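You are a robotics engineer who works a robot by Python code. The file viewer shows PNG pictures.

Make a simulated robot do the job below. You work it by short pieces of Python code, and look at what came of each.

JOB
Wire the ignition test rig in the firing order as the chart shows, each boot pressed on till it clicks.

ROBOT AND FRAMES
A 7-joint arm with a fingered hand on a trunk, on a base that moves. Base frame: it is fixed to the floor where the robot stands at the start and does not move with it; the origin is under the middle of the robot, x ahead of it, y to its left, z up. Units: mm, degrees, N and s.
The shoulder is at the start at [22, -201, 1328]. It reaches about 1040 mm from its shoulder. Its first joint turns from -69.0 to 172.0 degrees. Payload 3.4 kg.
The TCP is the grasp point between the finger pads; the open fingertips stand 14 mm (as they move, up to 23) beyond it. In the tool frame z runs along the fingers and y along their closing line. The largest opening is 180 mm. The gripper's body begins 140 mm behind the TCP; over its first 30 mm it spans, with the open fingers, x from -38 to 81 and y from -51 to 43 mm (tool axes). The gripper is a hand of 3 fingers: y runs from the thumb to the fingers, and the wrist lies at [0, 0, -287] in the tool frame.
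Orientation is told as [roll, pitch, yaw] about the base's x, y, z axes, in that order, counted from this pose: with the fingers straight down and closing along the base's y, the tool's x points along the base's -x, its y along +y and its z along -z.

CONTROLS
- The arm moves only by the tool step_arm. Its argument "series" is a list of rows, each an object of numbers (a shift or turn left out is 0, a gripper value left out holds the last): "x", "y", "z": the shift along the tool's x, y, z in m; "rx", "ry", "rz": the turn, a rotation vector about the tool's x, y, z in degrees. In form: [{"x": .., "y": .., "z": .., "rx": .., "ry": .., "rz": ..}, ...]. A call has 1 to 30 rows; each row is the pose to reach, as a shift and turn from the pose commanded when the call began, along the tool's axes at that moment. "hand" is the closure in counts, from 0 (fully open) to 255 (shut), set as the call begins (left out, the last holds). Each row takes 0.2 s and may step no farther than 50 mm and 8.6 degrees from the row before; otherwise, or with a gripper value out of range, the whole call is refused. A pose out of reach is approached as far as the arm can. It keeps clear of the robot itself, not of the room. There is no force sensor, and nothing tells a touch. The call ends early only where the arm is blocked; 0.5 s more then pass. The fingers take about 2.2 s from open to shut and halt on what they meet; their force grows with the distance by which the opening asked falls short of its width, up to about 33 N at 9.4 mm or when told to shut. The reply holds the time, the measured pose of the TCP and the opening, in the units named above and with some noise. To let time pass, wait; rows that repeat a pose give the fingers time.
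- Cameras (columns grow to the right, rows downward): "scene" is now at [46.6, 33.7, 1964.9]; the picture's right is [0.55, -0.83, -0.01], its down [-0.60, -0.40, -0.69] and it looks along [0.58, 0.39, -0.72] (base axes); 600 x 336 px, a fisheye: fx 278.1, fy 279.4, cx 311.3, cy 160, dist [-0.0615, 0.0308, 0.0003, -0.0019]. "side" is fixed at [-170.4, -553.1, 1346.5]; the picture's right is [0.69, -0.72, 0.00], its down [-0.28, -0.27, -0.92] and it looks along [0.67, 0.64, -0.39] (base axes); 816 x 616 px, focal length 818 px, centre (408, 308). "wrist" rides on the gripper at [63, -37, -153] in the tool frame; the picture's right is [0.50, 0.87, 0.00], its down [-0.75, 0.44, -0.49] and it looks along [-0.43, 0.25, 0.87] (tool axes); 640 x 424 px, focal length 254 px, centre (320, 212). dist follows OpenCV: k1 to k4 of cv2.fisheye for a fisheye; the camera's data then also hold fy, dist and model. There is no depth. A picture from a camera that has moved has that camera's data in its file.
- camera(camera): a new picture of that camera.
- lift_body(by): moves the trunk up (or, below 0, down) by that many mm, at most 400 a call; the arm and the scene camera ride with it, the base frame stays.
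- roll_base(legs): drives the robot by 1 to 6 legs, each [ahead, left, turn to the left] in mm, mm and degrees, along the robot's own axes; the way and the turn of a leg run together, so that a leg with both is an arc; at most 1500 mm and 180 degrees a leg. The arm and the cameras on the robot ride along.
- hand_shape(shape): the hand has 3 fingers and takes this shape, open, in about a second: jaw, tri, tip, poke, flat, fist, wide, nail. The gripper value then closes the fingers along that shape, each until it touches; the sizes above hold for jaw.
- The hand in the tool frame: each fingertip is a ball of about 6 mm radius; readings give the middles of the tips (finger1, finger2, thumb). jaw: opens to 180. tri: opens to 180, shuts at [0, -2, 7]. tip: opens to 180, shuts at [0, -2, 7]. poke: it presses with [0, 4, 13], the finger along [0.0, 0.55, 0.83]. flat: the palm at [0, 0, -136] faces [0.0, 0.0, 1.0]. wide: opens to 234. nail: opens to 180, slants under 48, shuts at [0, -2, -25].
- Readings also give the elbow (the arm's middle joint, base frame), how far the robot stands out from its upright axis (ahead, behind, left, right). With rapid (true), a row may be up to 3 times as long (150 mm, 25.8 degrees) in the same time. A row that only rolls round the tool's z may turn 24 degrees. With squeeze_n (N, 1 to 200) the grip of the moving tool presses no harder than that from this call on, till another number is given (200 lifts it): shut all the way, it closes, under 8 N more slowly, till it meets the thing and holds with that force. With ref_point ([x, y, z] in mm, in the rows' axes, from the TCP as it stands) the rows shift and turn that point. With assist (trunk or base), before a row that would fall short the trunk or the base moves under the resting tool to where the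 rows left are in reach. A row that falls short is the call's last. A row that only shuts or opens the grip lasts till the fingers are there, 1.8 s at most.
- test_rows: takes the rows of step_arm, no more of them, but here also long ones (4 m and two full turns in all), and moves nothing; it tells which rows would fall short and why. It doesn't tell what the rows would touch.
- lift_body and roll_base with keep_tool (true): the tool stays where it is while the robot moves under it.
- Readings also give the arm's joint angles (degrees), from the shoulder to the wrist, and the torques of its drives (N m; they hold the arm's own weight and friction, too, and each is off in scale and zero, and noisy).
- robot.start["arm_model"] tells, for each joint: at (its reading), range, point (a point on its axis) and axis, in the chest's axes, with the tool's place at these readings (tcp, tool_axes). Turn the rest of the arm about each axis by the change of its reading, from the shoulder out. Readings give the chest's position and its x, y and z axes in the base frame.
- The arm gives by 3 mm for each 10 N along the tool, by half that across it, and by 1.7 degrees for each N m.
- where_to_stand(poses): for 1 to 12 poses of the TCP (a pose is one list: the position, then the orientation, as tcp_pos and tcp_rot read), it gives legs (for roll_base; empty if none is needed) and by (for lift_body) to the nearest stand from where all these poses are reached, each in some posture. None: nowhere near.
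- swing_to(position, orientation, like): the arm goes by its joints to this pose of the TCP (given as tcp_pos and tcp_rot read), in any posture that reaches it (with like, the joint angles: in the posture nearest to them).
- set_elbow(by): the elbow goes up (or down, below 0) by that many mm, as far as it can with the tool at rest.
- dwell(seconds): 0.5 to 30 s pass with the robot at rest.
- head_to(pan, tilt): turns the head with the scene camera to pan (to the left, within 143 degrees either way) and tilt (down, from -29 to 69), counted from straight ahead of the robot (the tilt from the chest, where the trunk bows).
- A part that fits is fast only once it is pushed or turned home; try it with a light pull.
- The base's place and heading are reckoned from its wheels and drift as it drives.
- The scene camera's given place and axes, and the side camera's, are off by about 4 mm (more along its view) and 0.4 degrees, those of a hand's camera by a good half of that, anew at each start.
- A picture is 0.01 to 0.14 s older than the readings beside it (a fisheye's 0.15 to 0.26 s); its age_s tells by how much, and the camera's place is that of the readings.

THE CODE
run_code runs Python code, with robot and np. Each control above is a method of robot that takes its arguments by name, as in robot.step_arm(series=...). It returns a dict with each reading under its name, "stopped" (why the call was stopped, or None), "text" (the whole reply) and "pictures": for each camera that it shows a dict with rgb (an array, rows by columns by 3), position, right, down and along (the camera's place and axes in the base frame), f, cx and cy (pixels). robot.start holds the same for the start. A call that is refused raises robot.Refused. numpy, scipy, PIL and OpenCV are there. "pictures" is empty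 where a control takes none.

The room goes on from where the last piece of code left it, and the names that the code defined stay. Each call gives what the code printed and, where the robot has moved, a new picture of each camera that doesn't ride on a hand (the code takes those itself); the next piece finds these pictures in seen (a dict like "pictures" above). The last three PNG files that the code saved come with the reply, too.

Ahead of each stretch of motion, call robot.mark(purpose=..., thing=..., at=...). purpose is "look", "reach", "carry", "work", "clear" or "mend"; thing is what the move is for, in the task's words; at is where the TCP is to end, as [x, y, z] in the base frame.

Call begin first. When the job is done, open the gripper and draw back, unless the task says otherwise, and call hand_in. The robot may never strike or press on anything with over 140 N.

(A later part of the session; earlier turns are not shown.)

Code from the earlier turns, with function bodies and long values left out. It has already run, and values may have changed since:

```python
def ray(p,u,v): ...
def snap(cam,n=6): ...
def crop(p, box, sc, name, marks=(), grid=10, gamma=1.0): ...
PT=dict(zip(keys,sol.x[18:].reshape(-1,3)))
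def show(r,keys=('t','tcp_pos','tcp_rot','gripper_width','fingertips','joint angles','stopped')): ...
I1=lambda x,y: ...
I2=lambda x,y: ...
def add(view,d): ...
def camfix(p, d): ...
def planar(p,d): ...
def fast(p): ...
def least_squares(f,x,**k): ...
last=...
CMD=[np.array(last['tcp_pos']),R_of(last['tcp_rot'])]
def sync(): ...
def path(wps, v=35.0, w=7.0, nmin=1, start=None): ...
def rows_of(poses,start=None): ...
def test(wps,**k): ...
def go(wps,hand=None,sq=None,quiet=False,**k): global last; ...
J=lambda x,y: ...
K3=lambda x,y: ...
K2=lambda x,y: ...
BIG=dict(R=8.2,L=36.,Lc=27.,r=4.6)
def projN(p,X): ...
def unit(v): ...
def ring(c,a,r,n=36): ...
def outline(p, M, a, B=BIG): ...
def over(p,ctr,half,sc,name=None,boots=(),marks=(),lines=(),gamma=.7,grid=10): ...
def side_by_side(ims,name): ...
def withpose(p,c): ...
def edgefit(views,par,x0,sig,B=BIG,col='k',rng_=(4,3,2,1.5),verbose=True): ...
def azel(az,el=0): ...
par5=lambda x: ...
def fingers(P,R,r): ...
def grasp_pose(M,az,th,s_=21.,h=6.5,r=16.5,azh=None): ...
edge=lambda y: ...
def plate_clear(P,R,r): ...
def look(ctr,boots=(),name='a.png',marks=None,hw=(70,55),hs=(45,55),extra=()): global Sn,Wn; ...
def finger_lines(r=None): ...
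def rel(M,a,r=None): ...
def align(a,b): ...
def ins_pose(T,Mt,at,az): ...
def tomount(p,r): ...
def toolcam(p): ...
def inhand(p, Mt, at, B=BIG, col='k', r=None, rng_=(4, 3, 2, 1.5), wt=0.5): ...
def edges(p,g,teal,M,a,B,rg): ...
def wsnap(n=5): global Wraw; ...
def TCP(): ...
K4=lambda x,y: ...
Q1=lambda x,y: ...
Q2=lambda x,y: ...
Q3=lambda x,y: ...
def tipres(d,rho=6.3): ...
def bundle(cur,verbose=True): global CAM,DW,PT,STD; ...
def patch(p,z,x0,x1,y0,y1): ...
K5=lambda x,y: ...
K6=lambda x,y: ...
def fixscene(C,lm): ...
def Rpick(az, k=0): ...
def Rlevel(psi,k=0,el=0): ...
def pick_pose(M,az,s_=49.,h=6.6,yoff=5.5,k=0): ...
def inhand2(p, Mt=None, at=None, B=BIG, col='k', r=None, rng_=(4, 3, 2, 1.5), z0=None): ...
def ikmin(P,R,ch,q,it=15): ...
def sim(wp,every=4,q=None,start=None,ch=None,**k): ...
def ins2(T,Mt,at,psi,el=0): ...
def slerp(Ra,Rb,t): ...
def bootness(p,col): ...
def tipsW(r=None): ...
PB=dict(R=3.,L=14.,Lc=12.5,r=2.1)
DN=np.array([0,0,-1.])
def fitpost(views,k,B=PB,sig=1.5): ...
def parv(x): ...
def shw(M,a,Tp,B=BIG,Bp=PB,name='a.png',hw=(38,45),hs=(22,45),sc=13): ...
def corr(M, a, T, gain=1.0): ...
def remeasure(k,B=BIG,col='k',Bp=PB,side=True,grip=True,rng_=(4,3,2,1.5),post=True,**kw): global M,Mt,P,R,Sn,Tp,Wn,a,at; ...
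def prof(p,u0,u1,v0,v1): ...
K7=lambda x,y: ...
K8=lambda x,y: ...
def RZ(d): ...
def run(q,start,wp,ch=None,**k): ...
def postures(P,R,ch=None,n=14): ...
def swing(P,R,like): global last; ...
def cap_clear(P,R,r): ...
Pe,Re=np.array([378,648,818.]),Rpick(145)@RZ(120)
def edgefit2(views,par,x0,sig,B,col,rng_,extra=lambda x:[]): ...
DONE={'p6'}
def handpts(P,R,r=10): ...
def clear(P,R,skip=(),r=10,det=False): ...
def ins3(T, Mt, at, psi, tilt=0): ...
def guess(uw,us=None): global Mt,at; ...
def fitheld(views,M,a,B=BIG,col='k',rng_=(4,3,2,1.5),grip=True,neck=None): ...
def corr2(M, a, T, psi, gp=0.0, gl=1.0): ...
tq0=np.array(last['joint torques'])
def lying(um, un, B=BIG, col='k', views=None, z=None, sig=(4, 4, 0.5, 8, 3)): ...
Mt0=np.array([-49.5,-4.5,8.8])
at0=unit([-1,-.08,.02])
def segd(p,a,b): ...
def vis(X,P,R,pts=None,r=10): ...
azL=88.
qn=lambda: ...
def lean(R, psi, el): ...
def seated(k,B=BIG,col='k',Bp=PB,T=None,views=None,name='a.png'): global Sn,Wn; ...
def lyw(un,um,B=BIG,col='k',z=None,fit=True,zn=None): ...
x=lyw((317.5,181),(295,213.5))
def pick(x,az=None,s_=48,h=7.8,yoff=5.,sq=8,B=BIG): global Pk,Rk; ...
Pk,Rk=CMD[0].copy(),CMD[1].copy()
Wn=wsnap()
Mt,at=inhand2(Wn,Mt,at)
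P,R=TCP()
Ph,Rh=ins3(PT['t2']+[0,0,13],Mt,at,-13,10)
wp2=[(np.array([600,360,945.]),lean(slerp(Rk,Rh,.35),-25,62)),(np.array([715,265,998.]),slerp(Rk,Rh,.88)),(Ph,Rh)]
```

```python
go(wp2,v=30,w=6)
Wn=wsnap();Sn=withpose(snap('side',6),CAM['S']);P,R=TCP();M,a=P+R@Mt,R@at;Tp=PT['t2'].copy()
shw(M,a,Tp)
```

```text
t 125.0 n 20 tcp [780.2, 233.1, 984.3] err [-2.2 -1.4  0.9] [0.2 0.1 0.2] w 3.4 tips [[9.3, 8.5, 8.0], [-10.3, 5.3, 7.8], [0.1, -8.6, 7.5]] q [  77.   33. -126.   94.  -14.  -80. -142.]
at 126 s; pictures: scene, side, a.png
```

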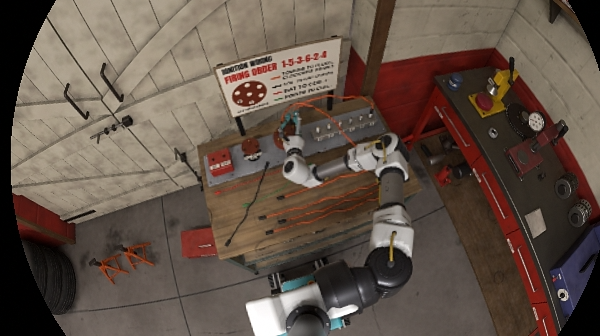

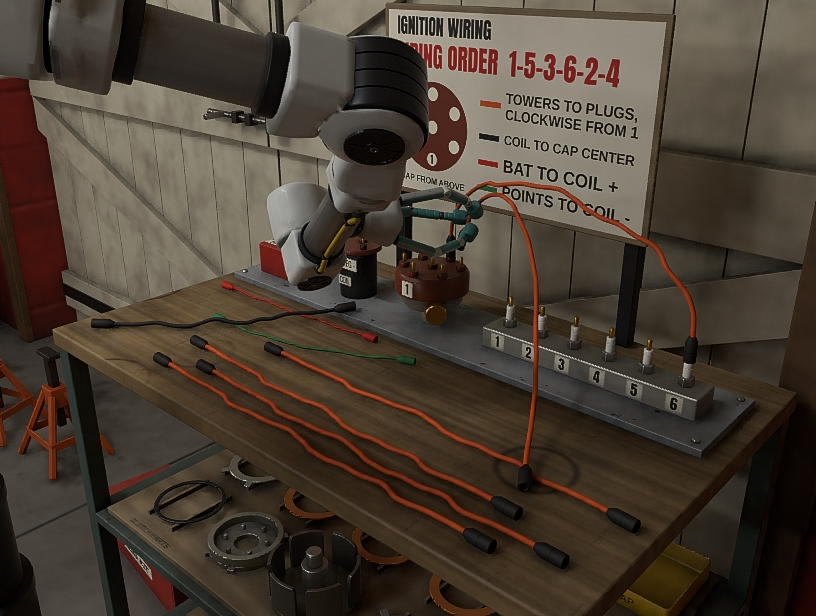

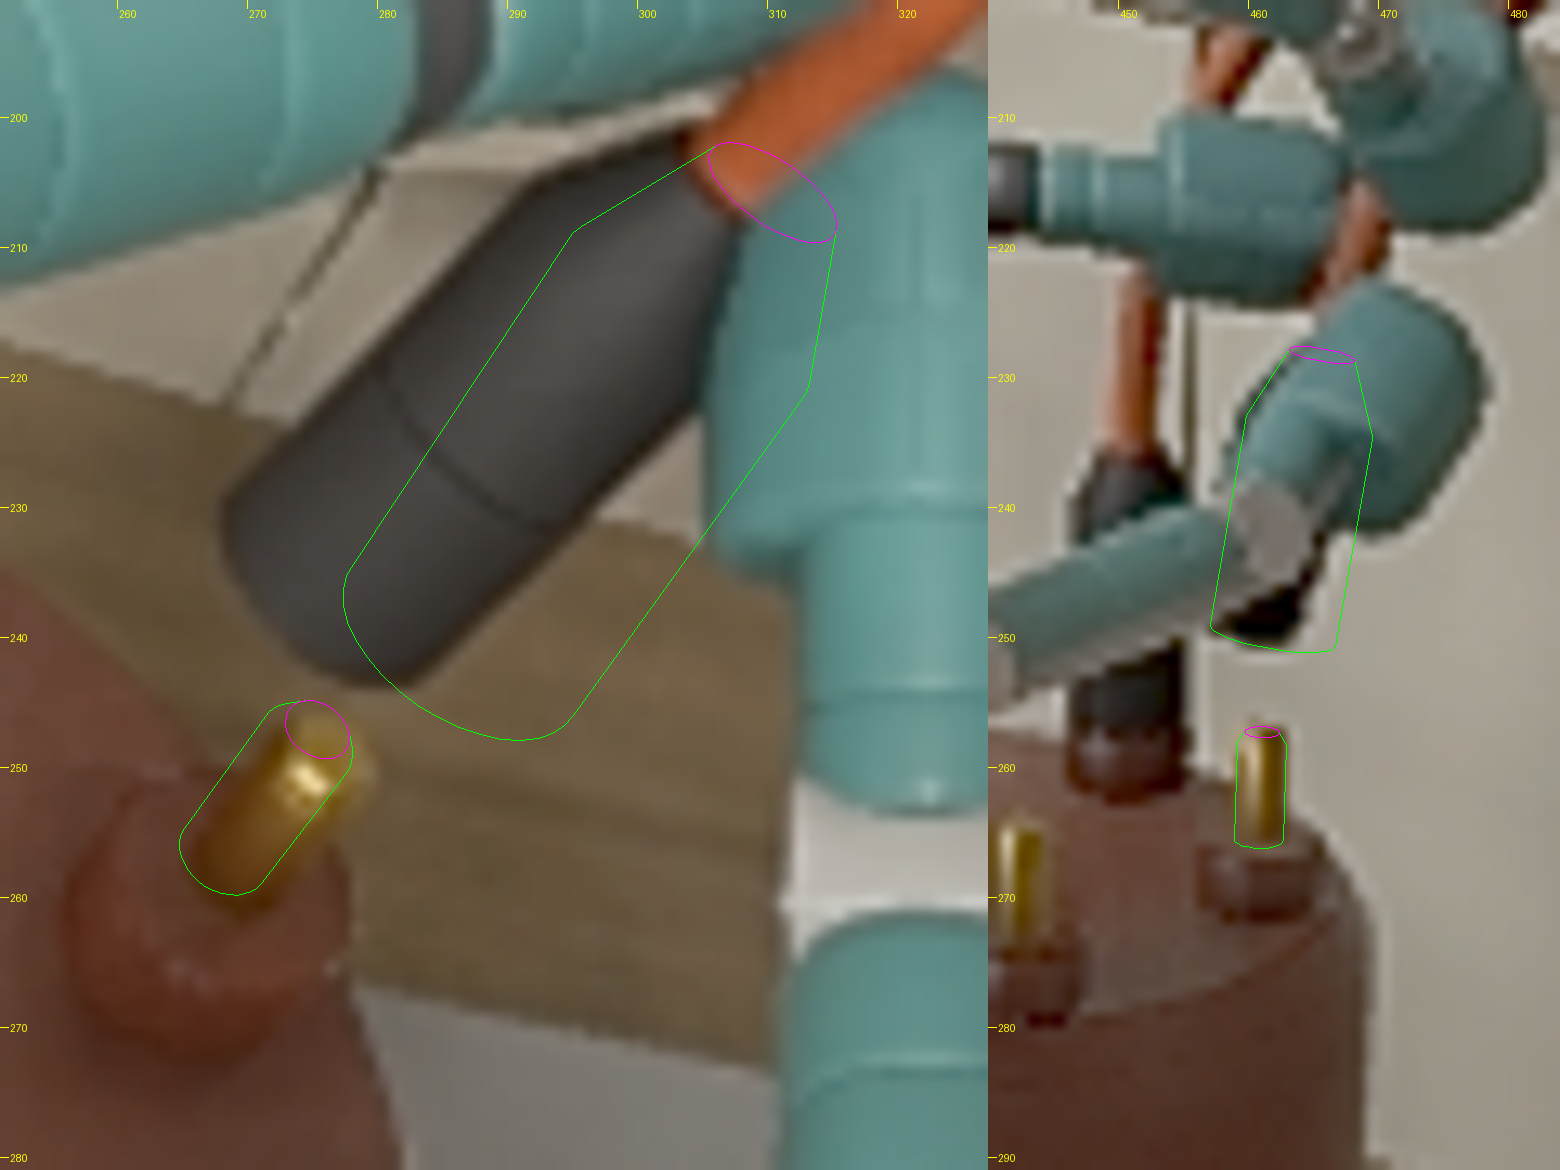

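```python
guess((276.8,235),(458.6,248.8))
remeasure('t2',rng_=(3,2,1.5))
M,a=fitheld([Wn,Sn],M,a,neck=(307,204),rng_=(2,1.5));Mt,at=R.T@(M-P),R.T@a;shw(M,a,Tp)
print(a@azel(-13),a@azel(77))
for gl in (0,.5,1):
    Pp,Rp=corr2(M,a,Tp+[0,0,-16],-13,0.1,gl);print(gl,Pp,clear(Pp,Rp,skip=('t2',)))
```

```text
guess [780.7 241.  934.8] [array([-0.4,  0.4]), array([ 0.2, -0.2])]
edges [101, 23] res 0.32 mouth [780.5 241.1 934.8] axis [-15.   23.  -96.2] lean 15.9 | tool [-48.4 -11.4   7. ] [-97.4 -22.4  -2.2] neck [-14.3  -3.5   7.8]
edges [36, 15] res 0.23 post t2 [779.8 234.9 921.3] vs model [-0.9 -0.8 -0.1]
mouth - post [ 0.7  6.2 13.5] | actual - cmd [-2.2 -3.2  0.7] torq [21.13, -1.9, 7.52, -0.04, -0.93, -0.75, -0.05]
edges [100, 22] res 0.3 mouth [780.3 241.2 934.9] axis [-16.1  23.1 -96. ] lean 16.3 | tool [-48.4 -11.4   6.9] [-97.4 -22.3  -3.3] neck [-14.3  -3.6   8. ]
-0.20901963425319348 0.18834931648816544
0 [780.9 228.4 953.8] [('t4', 8.4), ('cap', 15.2), ('t6', 23.1)]
0.5 [781.9 232.8 954.2] [('t4', 8.0), ('cap', 17.4), ('t6', 19.5)]
1 [783.  237.4 954.1] [('t4', 7.9), ('t6', 16.1), ('cap', 19.6)]
at 126 s; pictures: a.png
```

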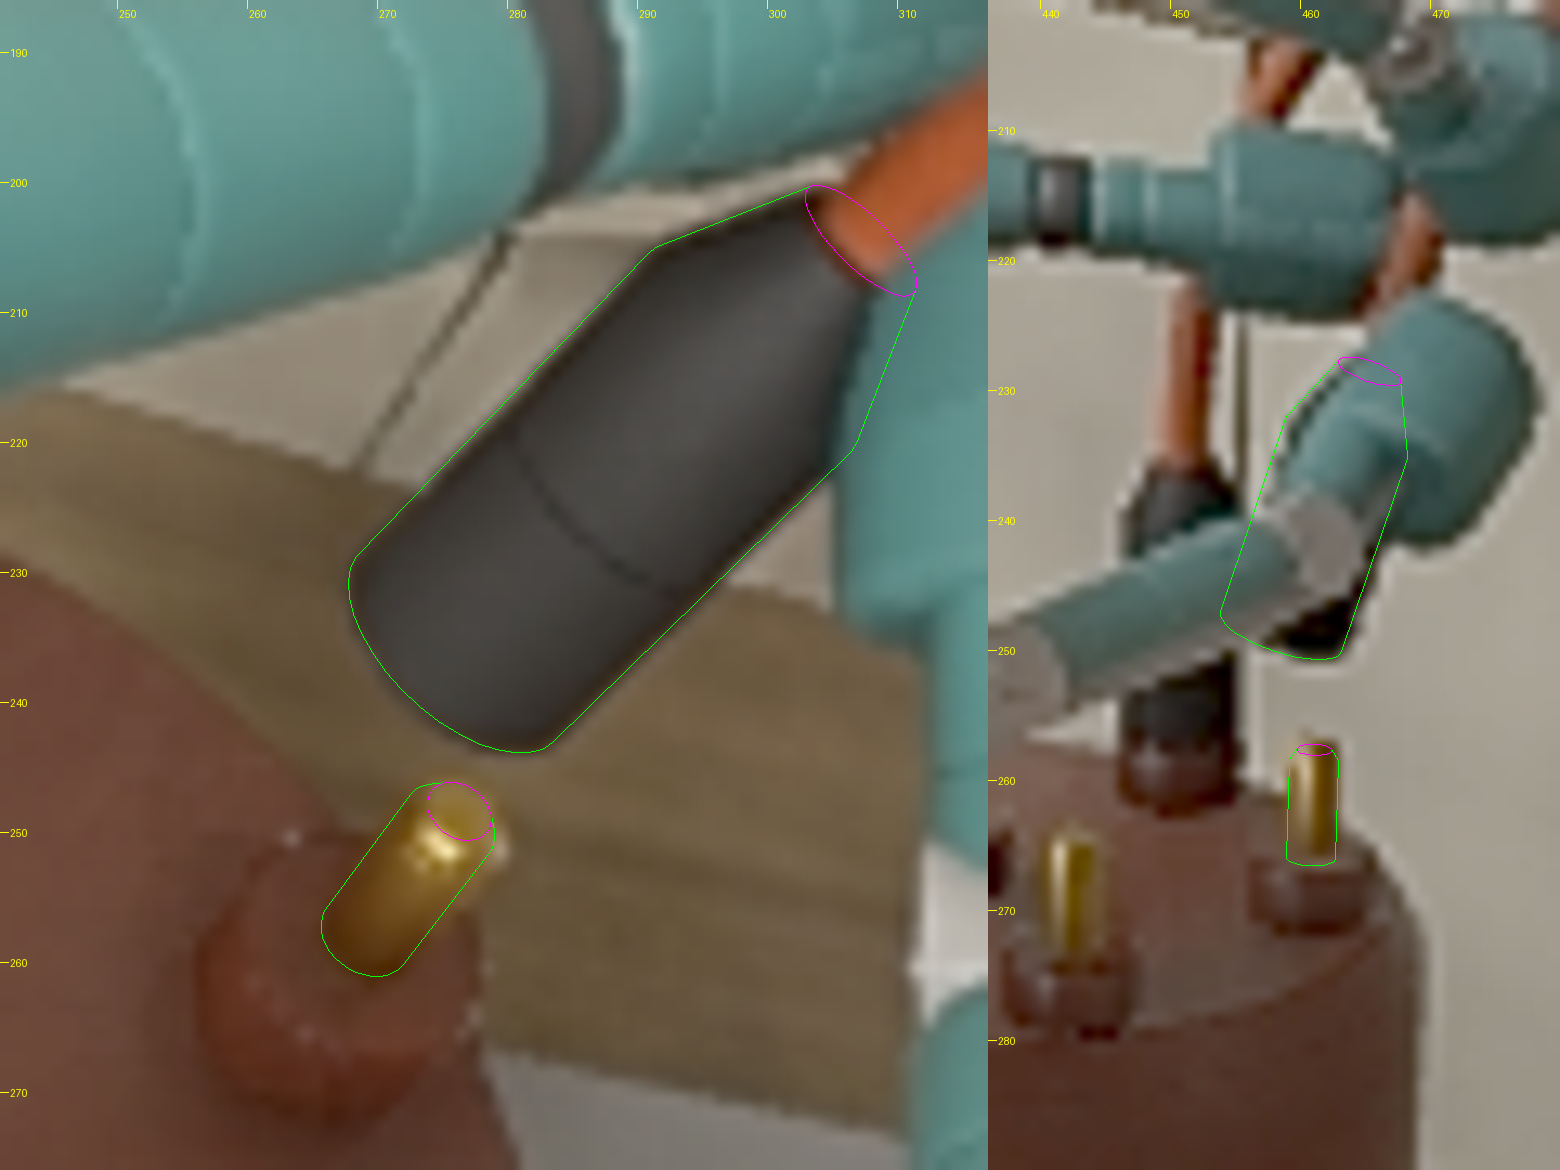

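```python
Pp,Rp=corr2(M,a,Tp+[0,0,16*-1],-13,0.4,1);print(clear(Pp,Rp,skip=('t2',)))
Pp,Rp=corr2(M,a,Tp+[0,-.5,4.5],-13,0.4,1)
go([(Pp,Rp)],nmin=4)
remeasure('t2',post=False,rng_=(3,2,1.5))
```

```text
[('t4', 6.6), ('cap', 16.5), ('t6', 17.4)]
t 127.1 n 4 tcp [779.9, 236.9, 975.2] err [-0.1 -0.7  0.5] [0.2 0.1 0. ] w 3.4 tips [[9.3, 8.5, 8.0], [-10.3, 5.3, 7.8], [0.1, -8.6, 7.5]] q [  76.   30. -130.   90.  -17.  -84. -147.]
edges [99, 17] res 0.45 mouth [781.8 235.3 926.9] axis [-12.9   5.1 -99. ] lean 7.9 | tool [-47.5 -11.8   5.9] [-96.9 -24.4  -3.8] neck [-13.6  -3.3   7.3]
mouth - post [2.  0.3 5.6] | actual - cmd [ 0.6 -3.   1.5] torq [21.68, -1.27, 6.28, -0.36, -0.88, -0.83, -0.19]
at 127 s; pictures: scene, side, a.png
```

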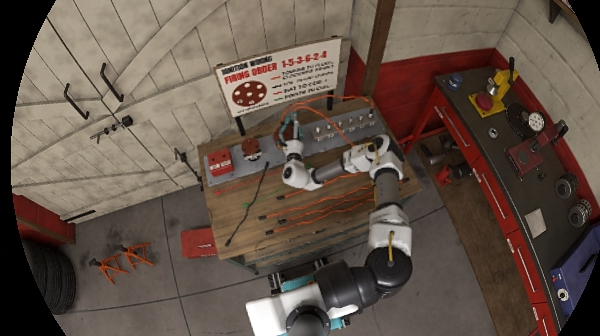

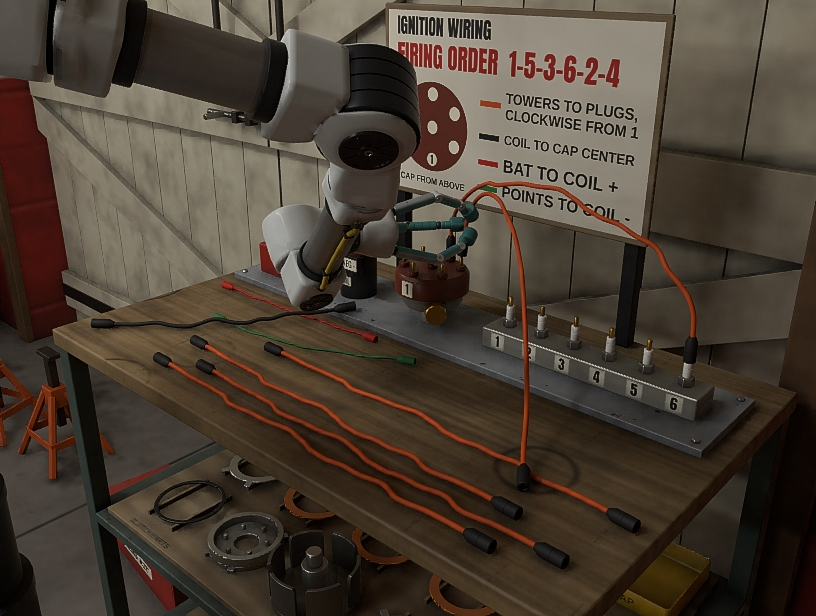

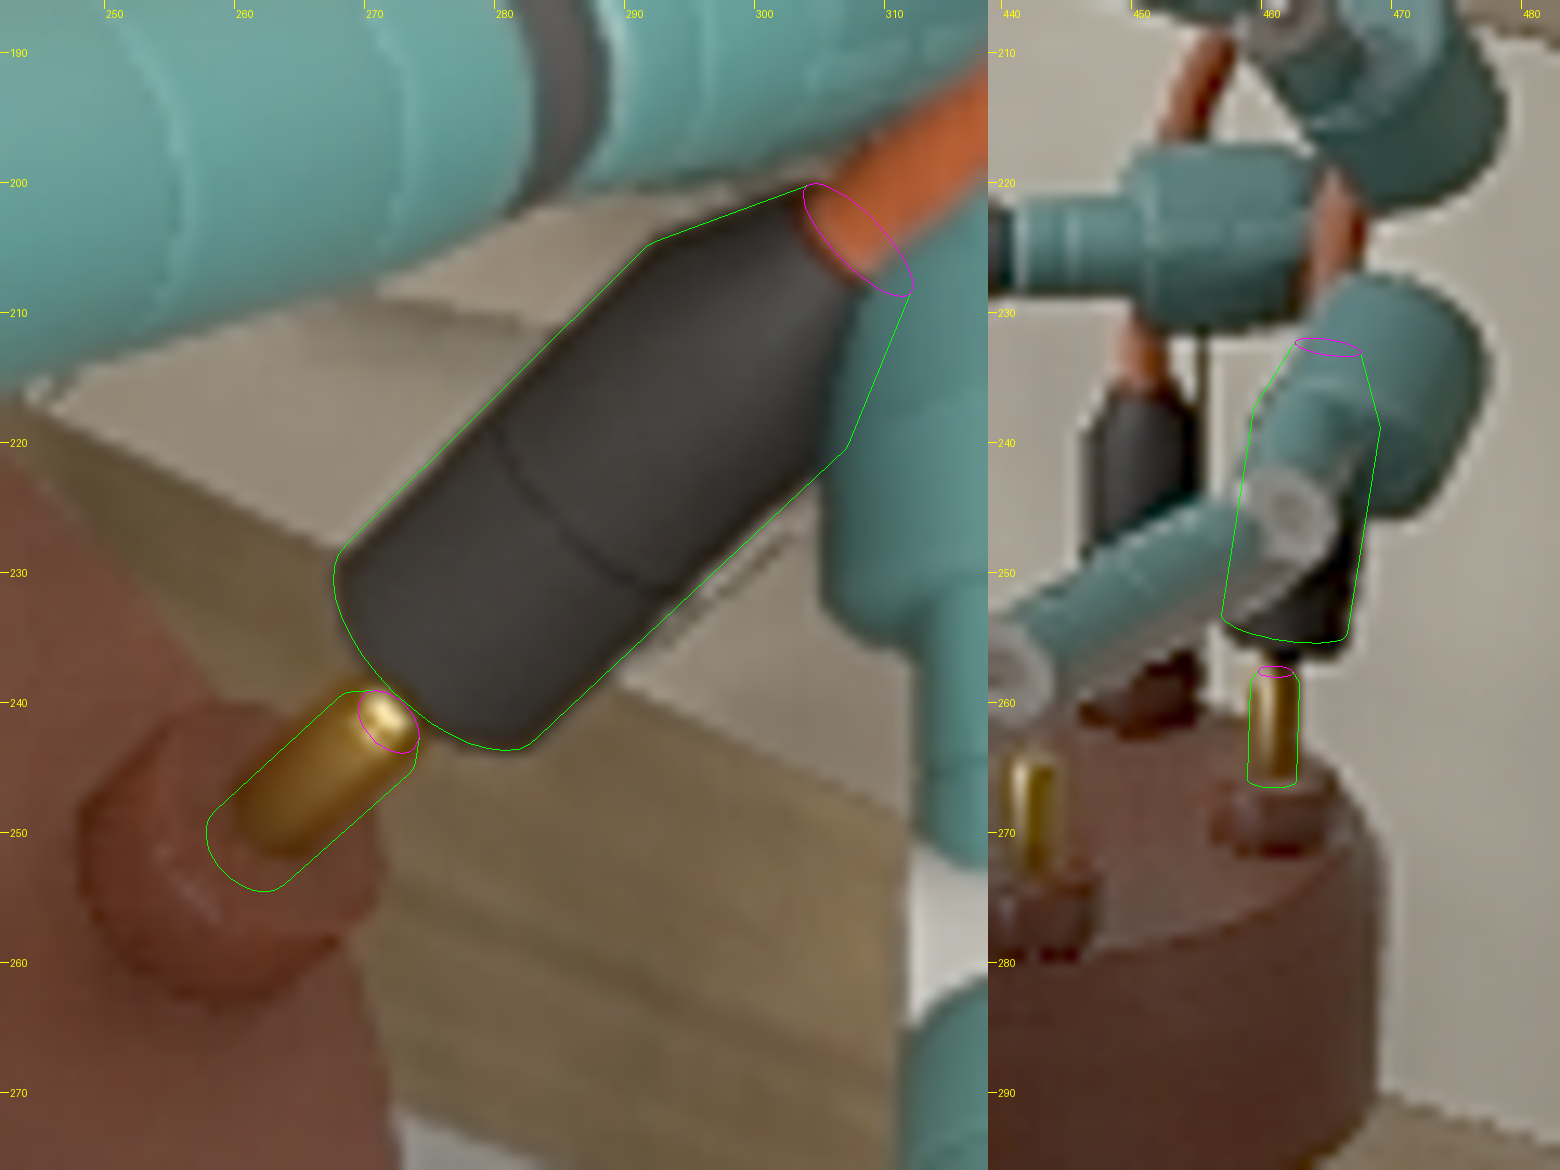

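```python
def regw(T,Bp=PB,sig=1.5,rng_=(3,2,1.5),uv=None):
    # shift the wrist view so that the post lies where the model has it
    global Wn,Wraw
    if uv is None:
        x=edgefit2([Wn],lambda x:(x+DN*Bp['L'],DN),T.copy(),[sig]*3,Bp,'o',rng_)
    else:
        o,d=ray(Wn,*uv);x=o+d*((T-o)@d)
    d=x-T;print('wrist shift',-d);Wn=dict(Wn);Wn['position']=Wn['position']-d;Wraw['position']=Wraw['position']-d
regw(Tp);P,R=TCP()
M,a=fitheld([Wn,Sn],P+R@Mt,R@at,neck=(307,204),rng_=(2,1.5));Mt,at=R.T@(M-P),R.T@a;print(M-Tp);shw(M,a,Tp)
print([ (np.round(p['position'],1)) for p in [robot.camera(camera='wrist')['pictures']['wrist'] for i in range(5)]],Wraw['position'])
```

```text
edges [46] res 0.24 wrist shift [-1.1  0.2 -0.8]
edges [99, 25] res 0.27 mouth [781.3 234.9 925.5] axis [-12.    3.3 -99.2] lean 7.1 | tool [-48.  -11.6   6.7] [-97.3 -22.9  -2.5] neck [-14.   -3.6   7.6]
[1.5 0.  4.2]
[array([ 649.4,  317. , 1043.9]), array([ 649.4,  317. , 1043.9]), array([ 649.4,  317. , 1043.9]), array([ 649.4,  317. , 1043.9]), array([ 649.4,  317. , 1043.9])] [ 648.3  317.2 1043.1]
at 127 s; pictures: a.png
```

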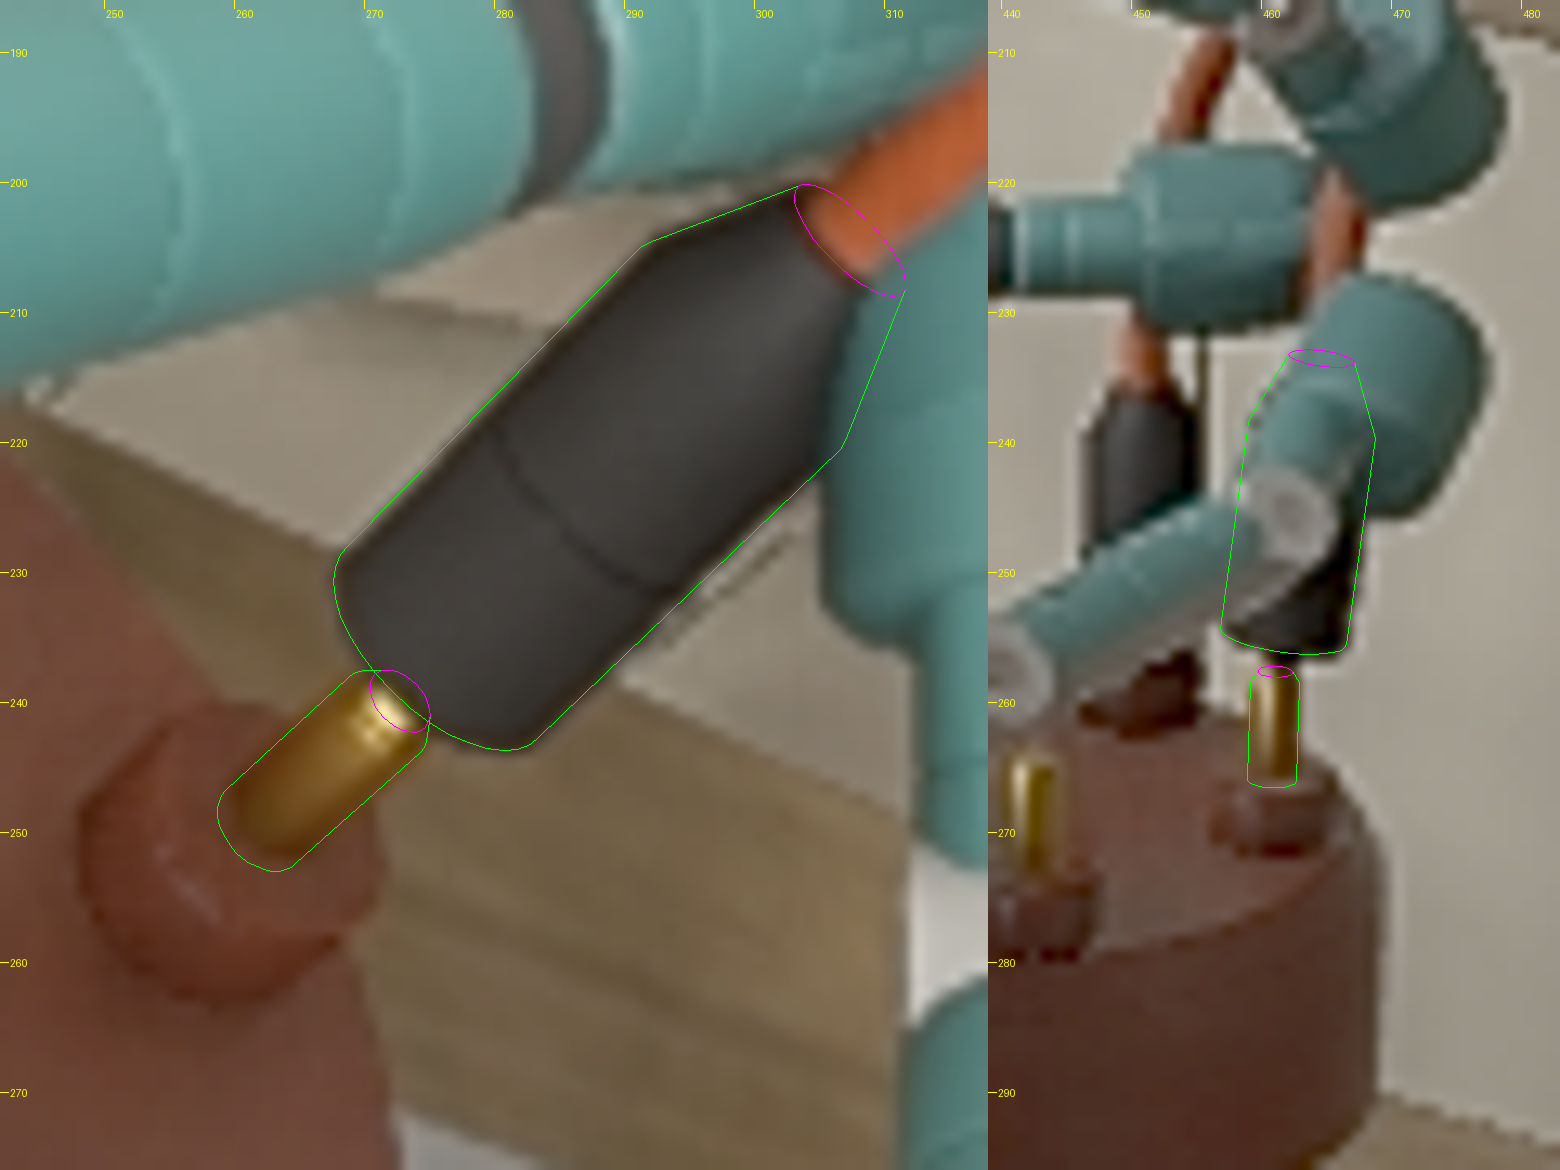

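```python
def enter(depth=8.5,B=BIG):
    # from just above the post: centre the mouth, slide on, and bring the neck half way over the post
    global Pe,Re,tq0,nk
    Pe,Re=CMD[0].copy(),CMD[1].copy();tq0=np.array(last['joint torques']);d=Tp-M;h=-d[2];d[2]=0;nk=a*B['L'];nk[2]=0
    go([(Pe+d+[0,0,-max(h-2.5,.5)],Re),(Pe+d+[0,0,-h-2],Re),(Pe+d+nk*.5+[0,0,-h-depth],Re)],v=4,nmin=4)
def press(dz=17,B=BIG):
    nk=a*B['L'];nk[2]=0;P1=CMD[0].copy()
    go([(P1+nk*.8+[0,0,-dz*.5],Re),(P1+nk*.9+[0,0,-dz],Re)],v=4,nmin=5)
robot.mark(purpose='work',thing='press the boot onto tower 2',at=(CMD[0]+[-5,1,-21]).round().tolist())
enter()
remeasure('t2',post=False,rng_=(3,2,1.5));print(np.array(last['joint torques'])-tq0)
```

```text
t 128.5 n 5 tcp [777.3, 238.8, 965.1] err [0.9 0.6 3.1] [ 0.1 -0.2  0.2] w 3.4 tips [[9.3, 8.5, 8.0], [-10.3, 5.3, 7.8], [0.1, -8.6, 7.5]] q [  74.   29. -130.   88.  -18.  -84. -147.]
edges [92, 17] res 0.32 mouth [779.8 235.9 916. ] axis [ -4.1  -0.4 -99.9] lean 2.3 | tool [-47.5 -10.7   8.9] [-97.5 -21.3   5.8] neck [-13.4  -3.2   6.8]
mouth - post [-0.   1.  -5.3] | actual - cmd [-0.5 -0.9  3.3] torq [17.48, -1.04, 5.34, -0.29, -0.03, 0.21, -0.1]
[-4.2  0.2 -0.9  0.1  0.8  1.   0.1]
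at 129 s; pictures: scene, side, a.png
```

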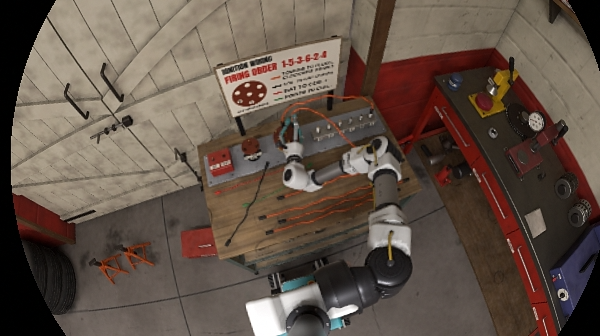

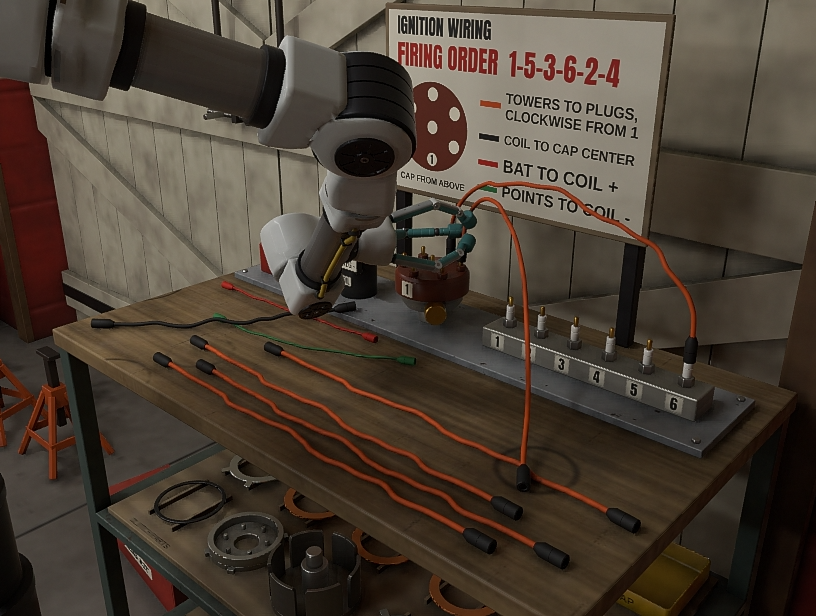

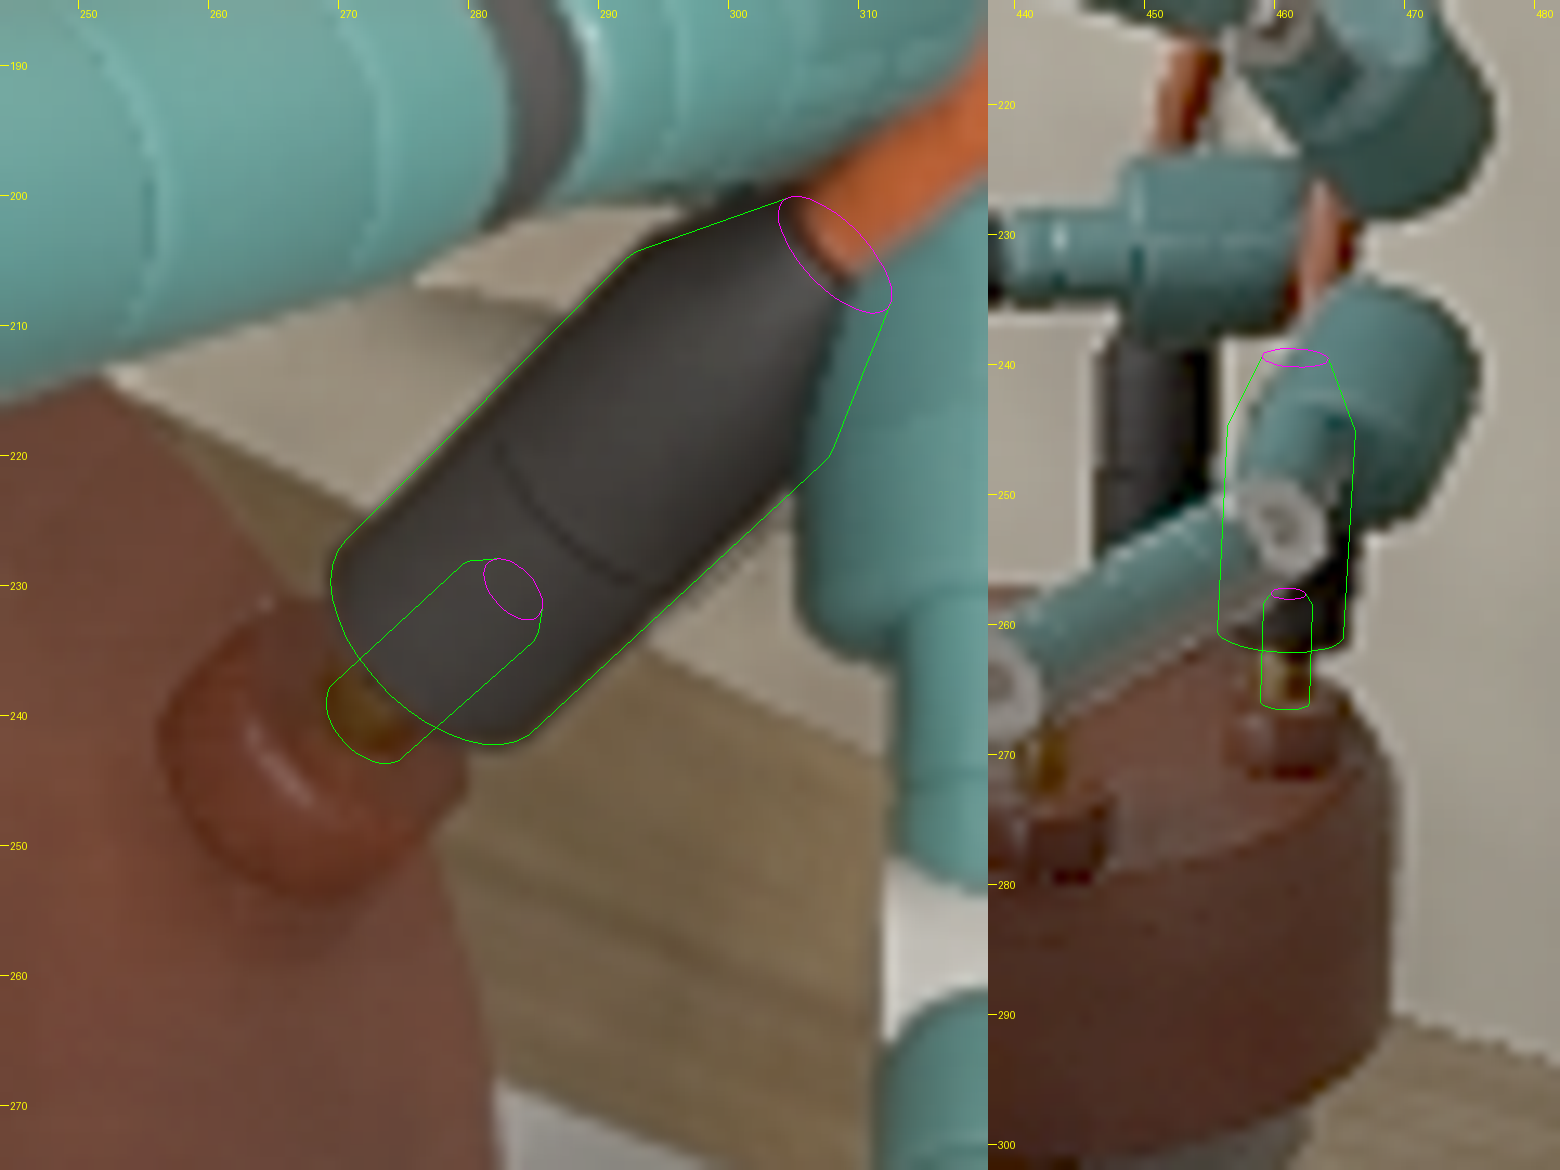

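```python
press(17.5)
remeasure('t2',post=False,rng_=(3,2,1.5));print(np.array(last['joint torques'])-tq0)
```

```text
t 130.2 n 6 tcp [777.4, 238.7, 956.0] err [ 2.3  0.7 11.5] [-0.  -0.8 -0.1] w 2.6 tips [[9.3, 8.5, 8.0], [-6.8, 6.6, 7.0], [-0.5, -7.2, 8.0]] q [  71.   29. -127.   86.  -20.  -83. -147.]
edges [68, 15] res 0.32 mouth [779.8 235.4 907. ] axis [  -2.2    0.9 -100. ] lean 1.3 | tool [-46.6  -9.4   8.8] [-97.2 -22.6   6.1] neck [-12.6  -1.5   6.7]
mouth - post [  0.    0.5 -14.3] | actual - cmd [ 0.3 -0.4 10.6] torq [10.11, -0.62, 0.43, 0.17, 2.57, 3.01, -0.03]
[-11.6   0.7  -5.9   0.5   3.4   3.8   0.2]
at 131 s; pictures: scene, side, a.png
```

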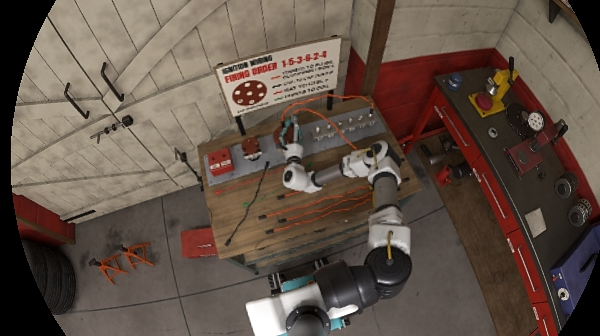

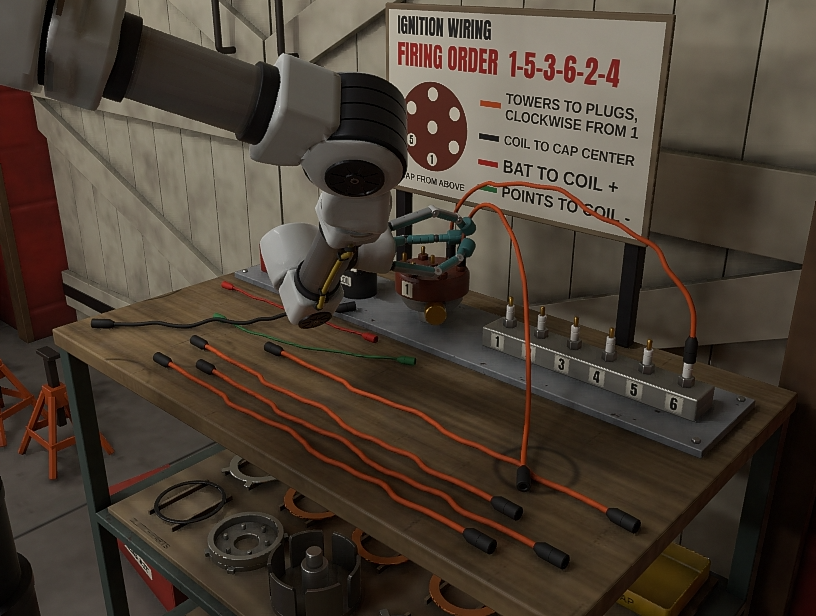

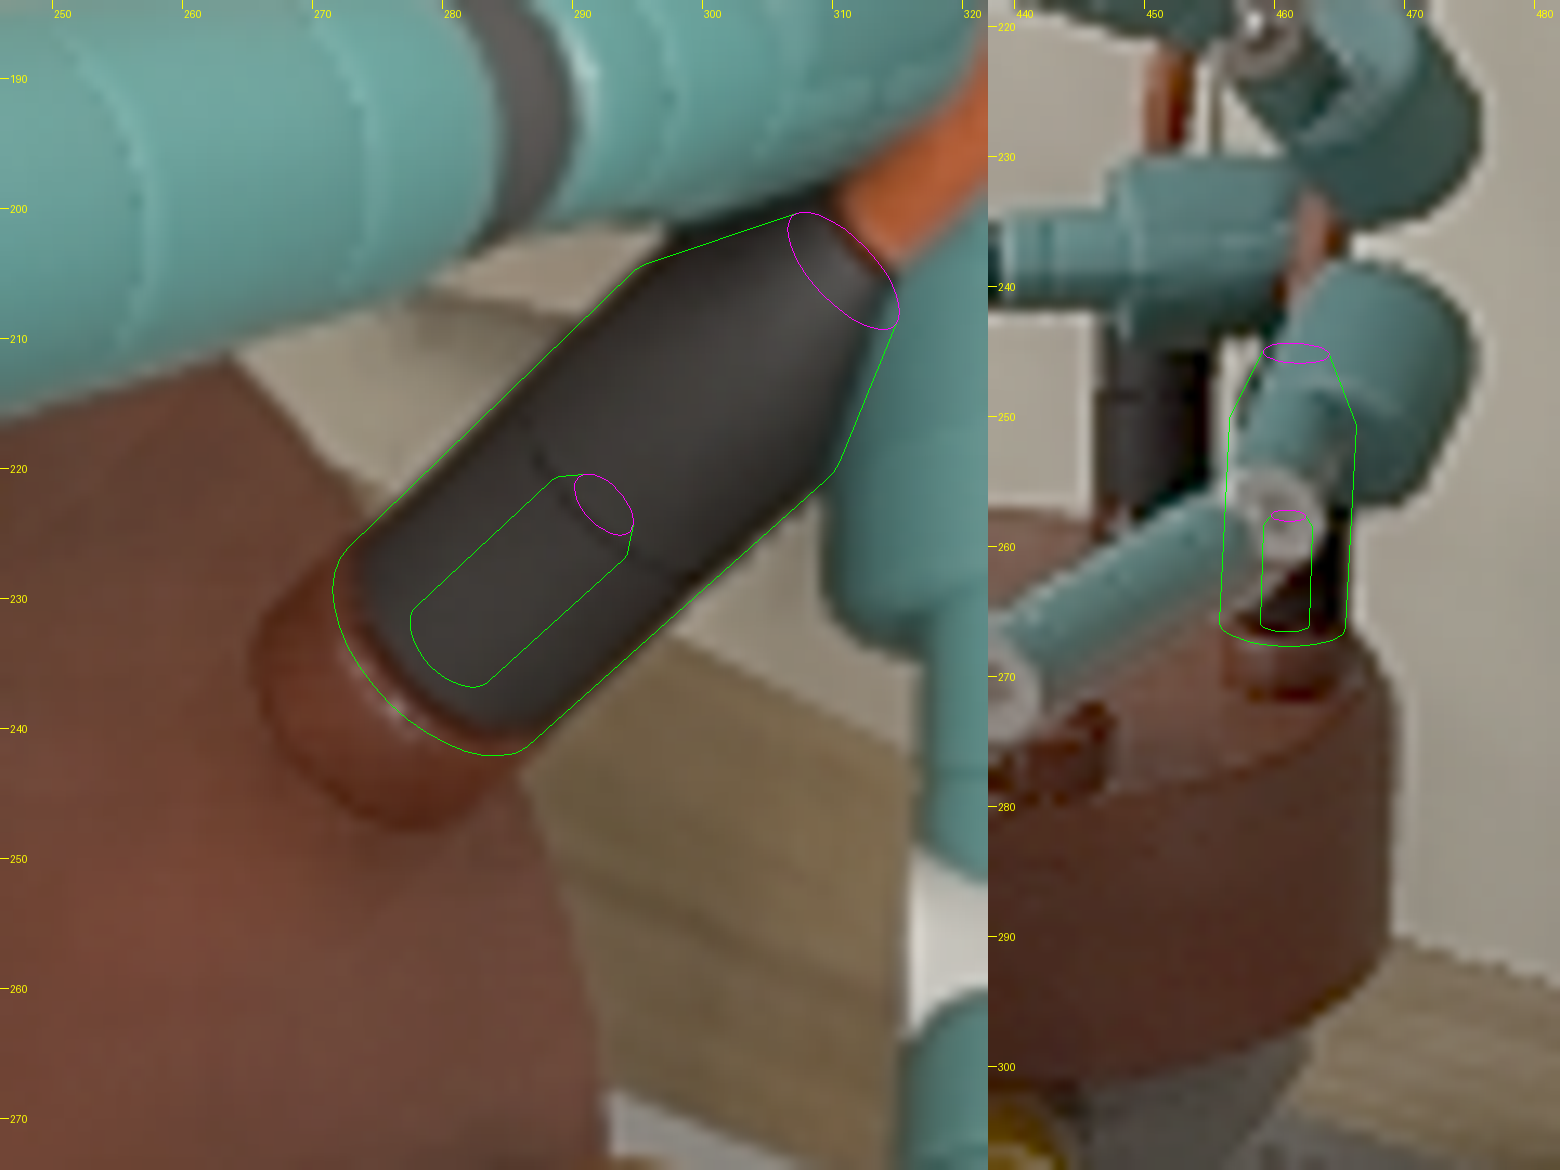

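```python
def pull(k,dz=17.5,**kw):
    robot.mark(purpose='work',thing='light pull on the boot at '+k,at=(CMD[0]+[0,0,dz]).round().tolist())
    go([(CMD[0]+[0,0,dz],CMD[1])],v=6,nmin=3)
    remeasure(k,post=False,**kw);print(np.array(last['joint torques'])-tq0)
pull('t2',rng_=(3,2,1.5))
```

```text
t 132.5 n 4 tcp [775.4, 237.5, 960.5] err [ 0.3 -0.5 -1.5] [0.1 0.2 0.1] w 2.7 tips [[7.7, 9.7, 7.7], [-6.8, 6.6, 7.0], [-0.5, -7.2, 8.0]] q [  72.   30. -127.   89.  -20.  -83. -149.]
edges [104, 25] res 0.39 mouth [778.3 235.4 910.2] axis [ -6.    4.4 -99.7] lean 4.3 | tool [-48.3 -11.9   7.8] [-96.6 -25.5   3.3] neck [-14.5  -3.    6.6]
mouth - post [ -1.5   0.5 -11.1] | actual - cmd [ 0.4 -2.6 -1.5] torq [24.01, -0.57, 8.29, -1.1, -1.24, -1.83, -0.2]
[ 2.3  0.7  2.  -0.7 -0.4 -1.  -0. ]
at 133 s; pictures: scene, side, a.png
```

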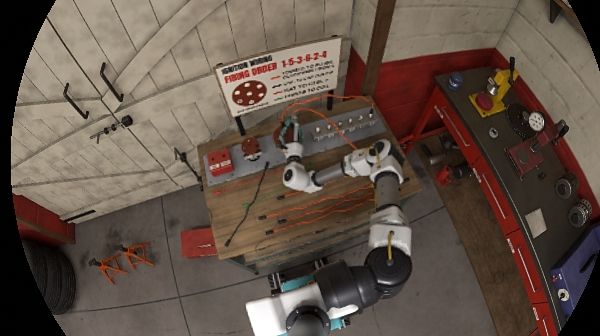

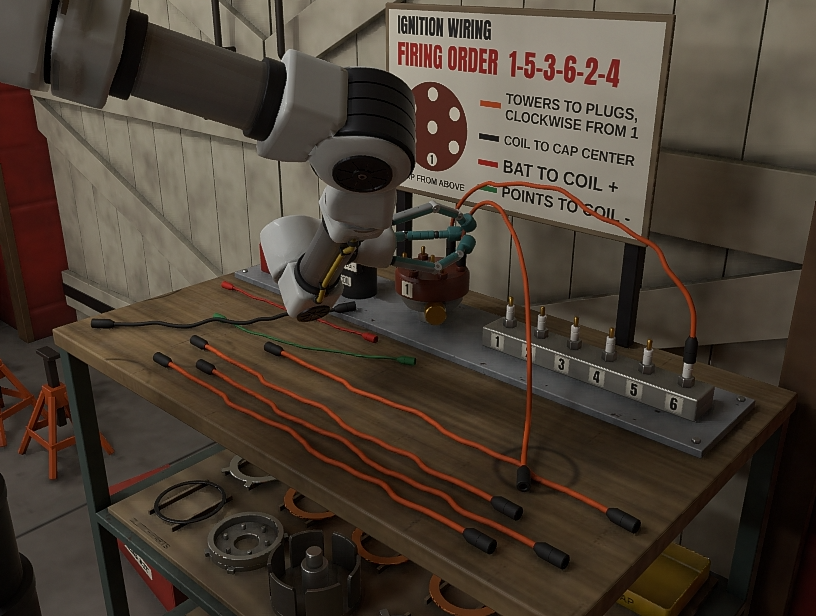

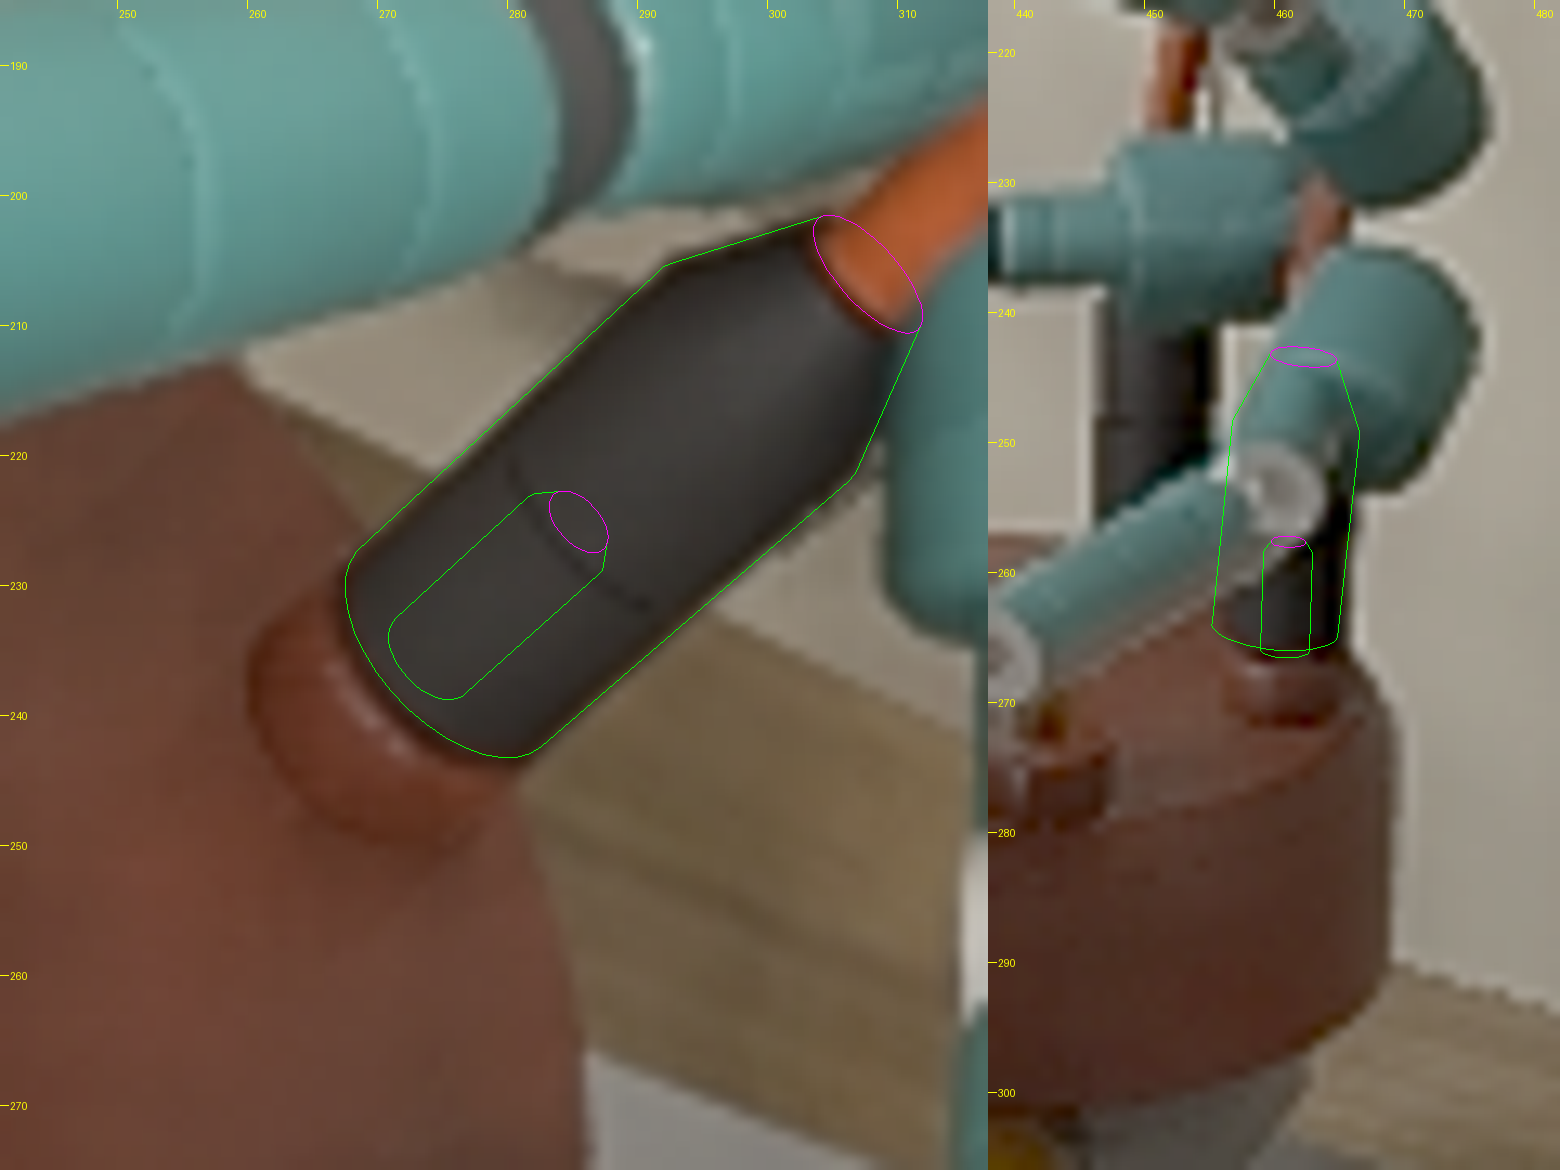

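```python
def release(k,d=55,up=15,hand=220,side=0.):
    DONE.add(k);Pr=CMD[0]-CMD[1][:,2]*d+[0,0,up]+CMD[1][:,1]*side
    robot.mark(purpose='clear',thing='lead at '+k,at=Pr.round().tolist())
    go([(CMD[0]-[0,0,1.5],CMD[1])],hand=hand,nmin=3);go([(Pr,CMD[1])],v=25)
release('t2')
seated('t2',T=Tp)
crop(Sn,[490,420,570,510],12,'b.png',gamma=.7,grid=10)
Cn=snap('scene',6);crop(Cn,[270,90,420,230],8,'c.png',gamma=.7,grid=10)
```

```text
t 134.2 n 3 tcp [774.9, 237.4, 960.3] err [-0.2 -0.6 -0.2] [ 0.   0.2 -0.1] w 25.2 tips [[16.6, 10.3, 7.1], [-15.9, 10.1, 7.0], [-0.2, -18.3, 7.5]] q [  72.   30. -127.   88.  -20.  -83. -149.]
t 135.5 n 4 tcp [722.1, 250.2, 982.7] err [ 0.3 -0.2  0.4] [0.  0.2 0. ] w 24.8 tips [[16.6, 10.3, 7.1], [-15.9, 10.1, 7.0], [-0.2, -18.3, 7.5]] q [  72.   33. -126.  100.  -21.  -92. -153.]
edges [67, 53] res 0.36 seated t2 [  1.8   0.8 -11. ] [  4.3   0.7 -99.9]
at 136 s; pictures: scene, side, a.png, b.png, c.png
```

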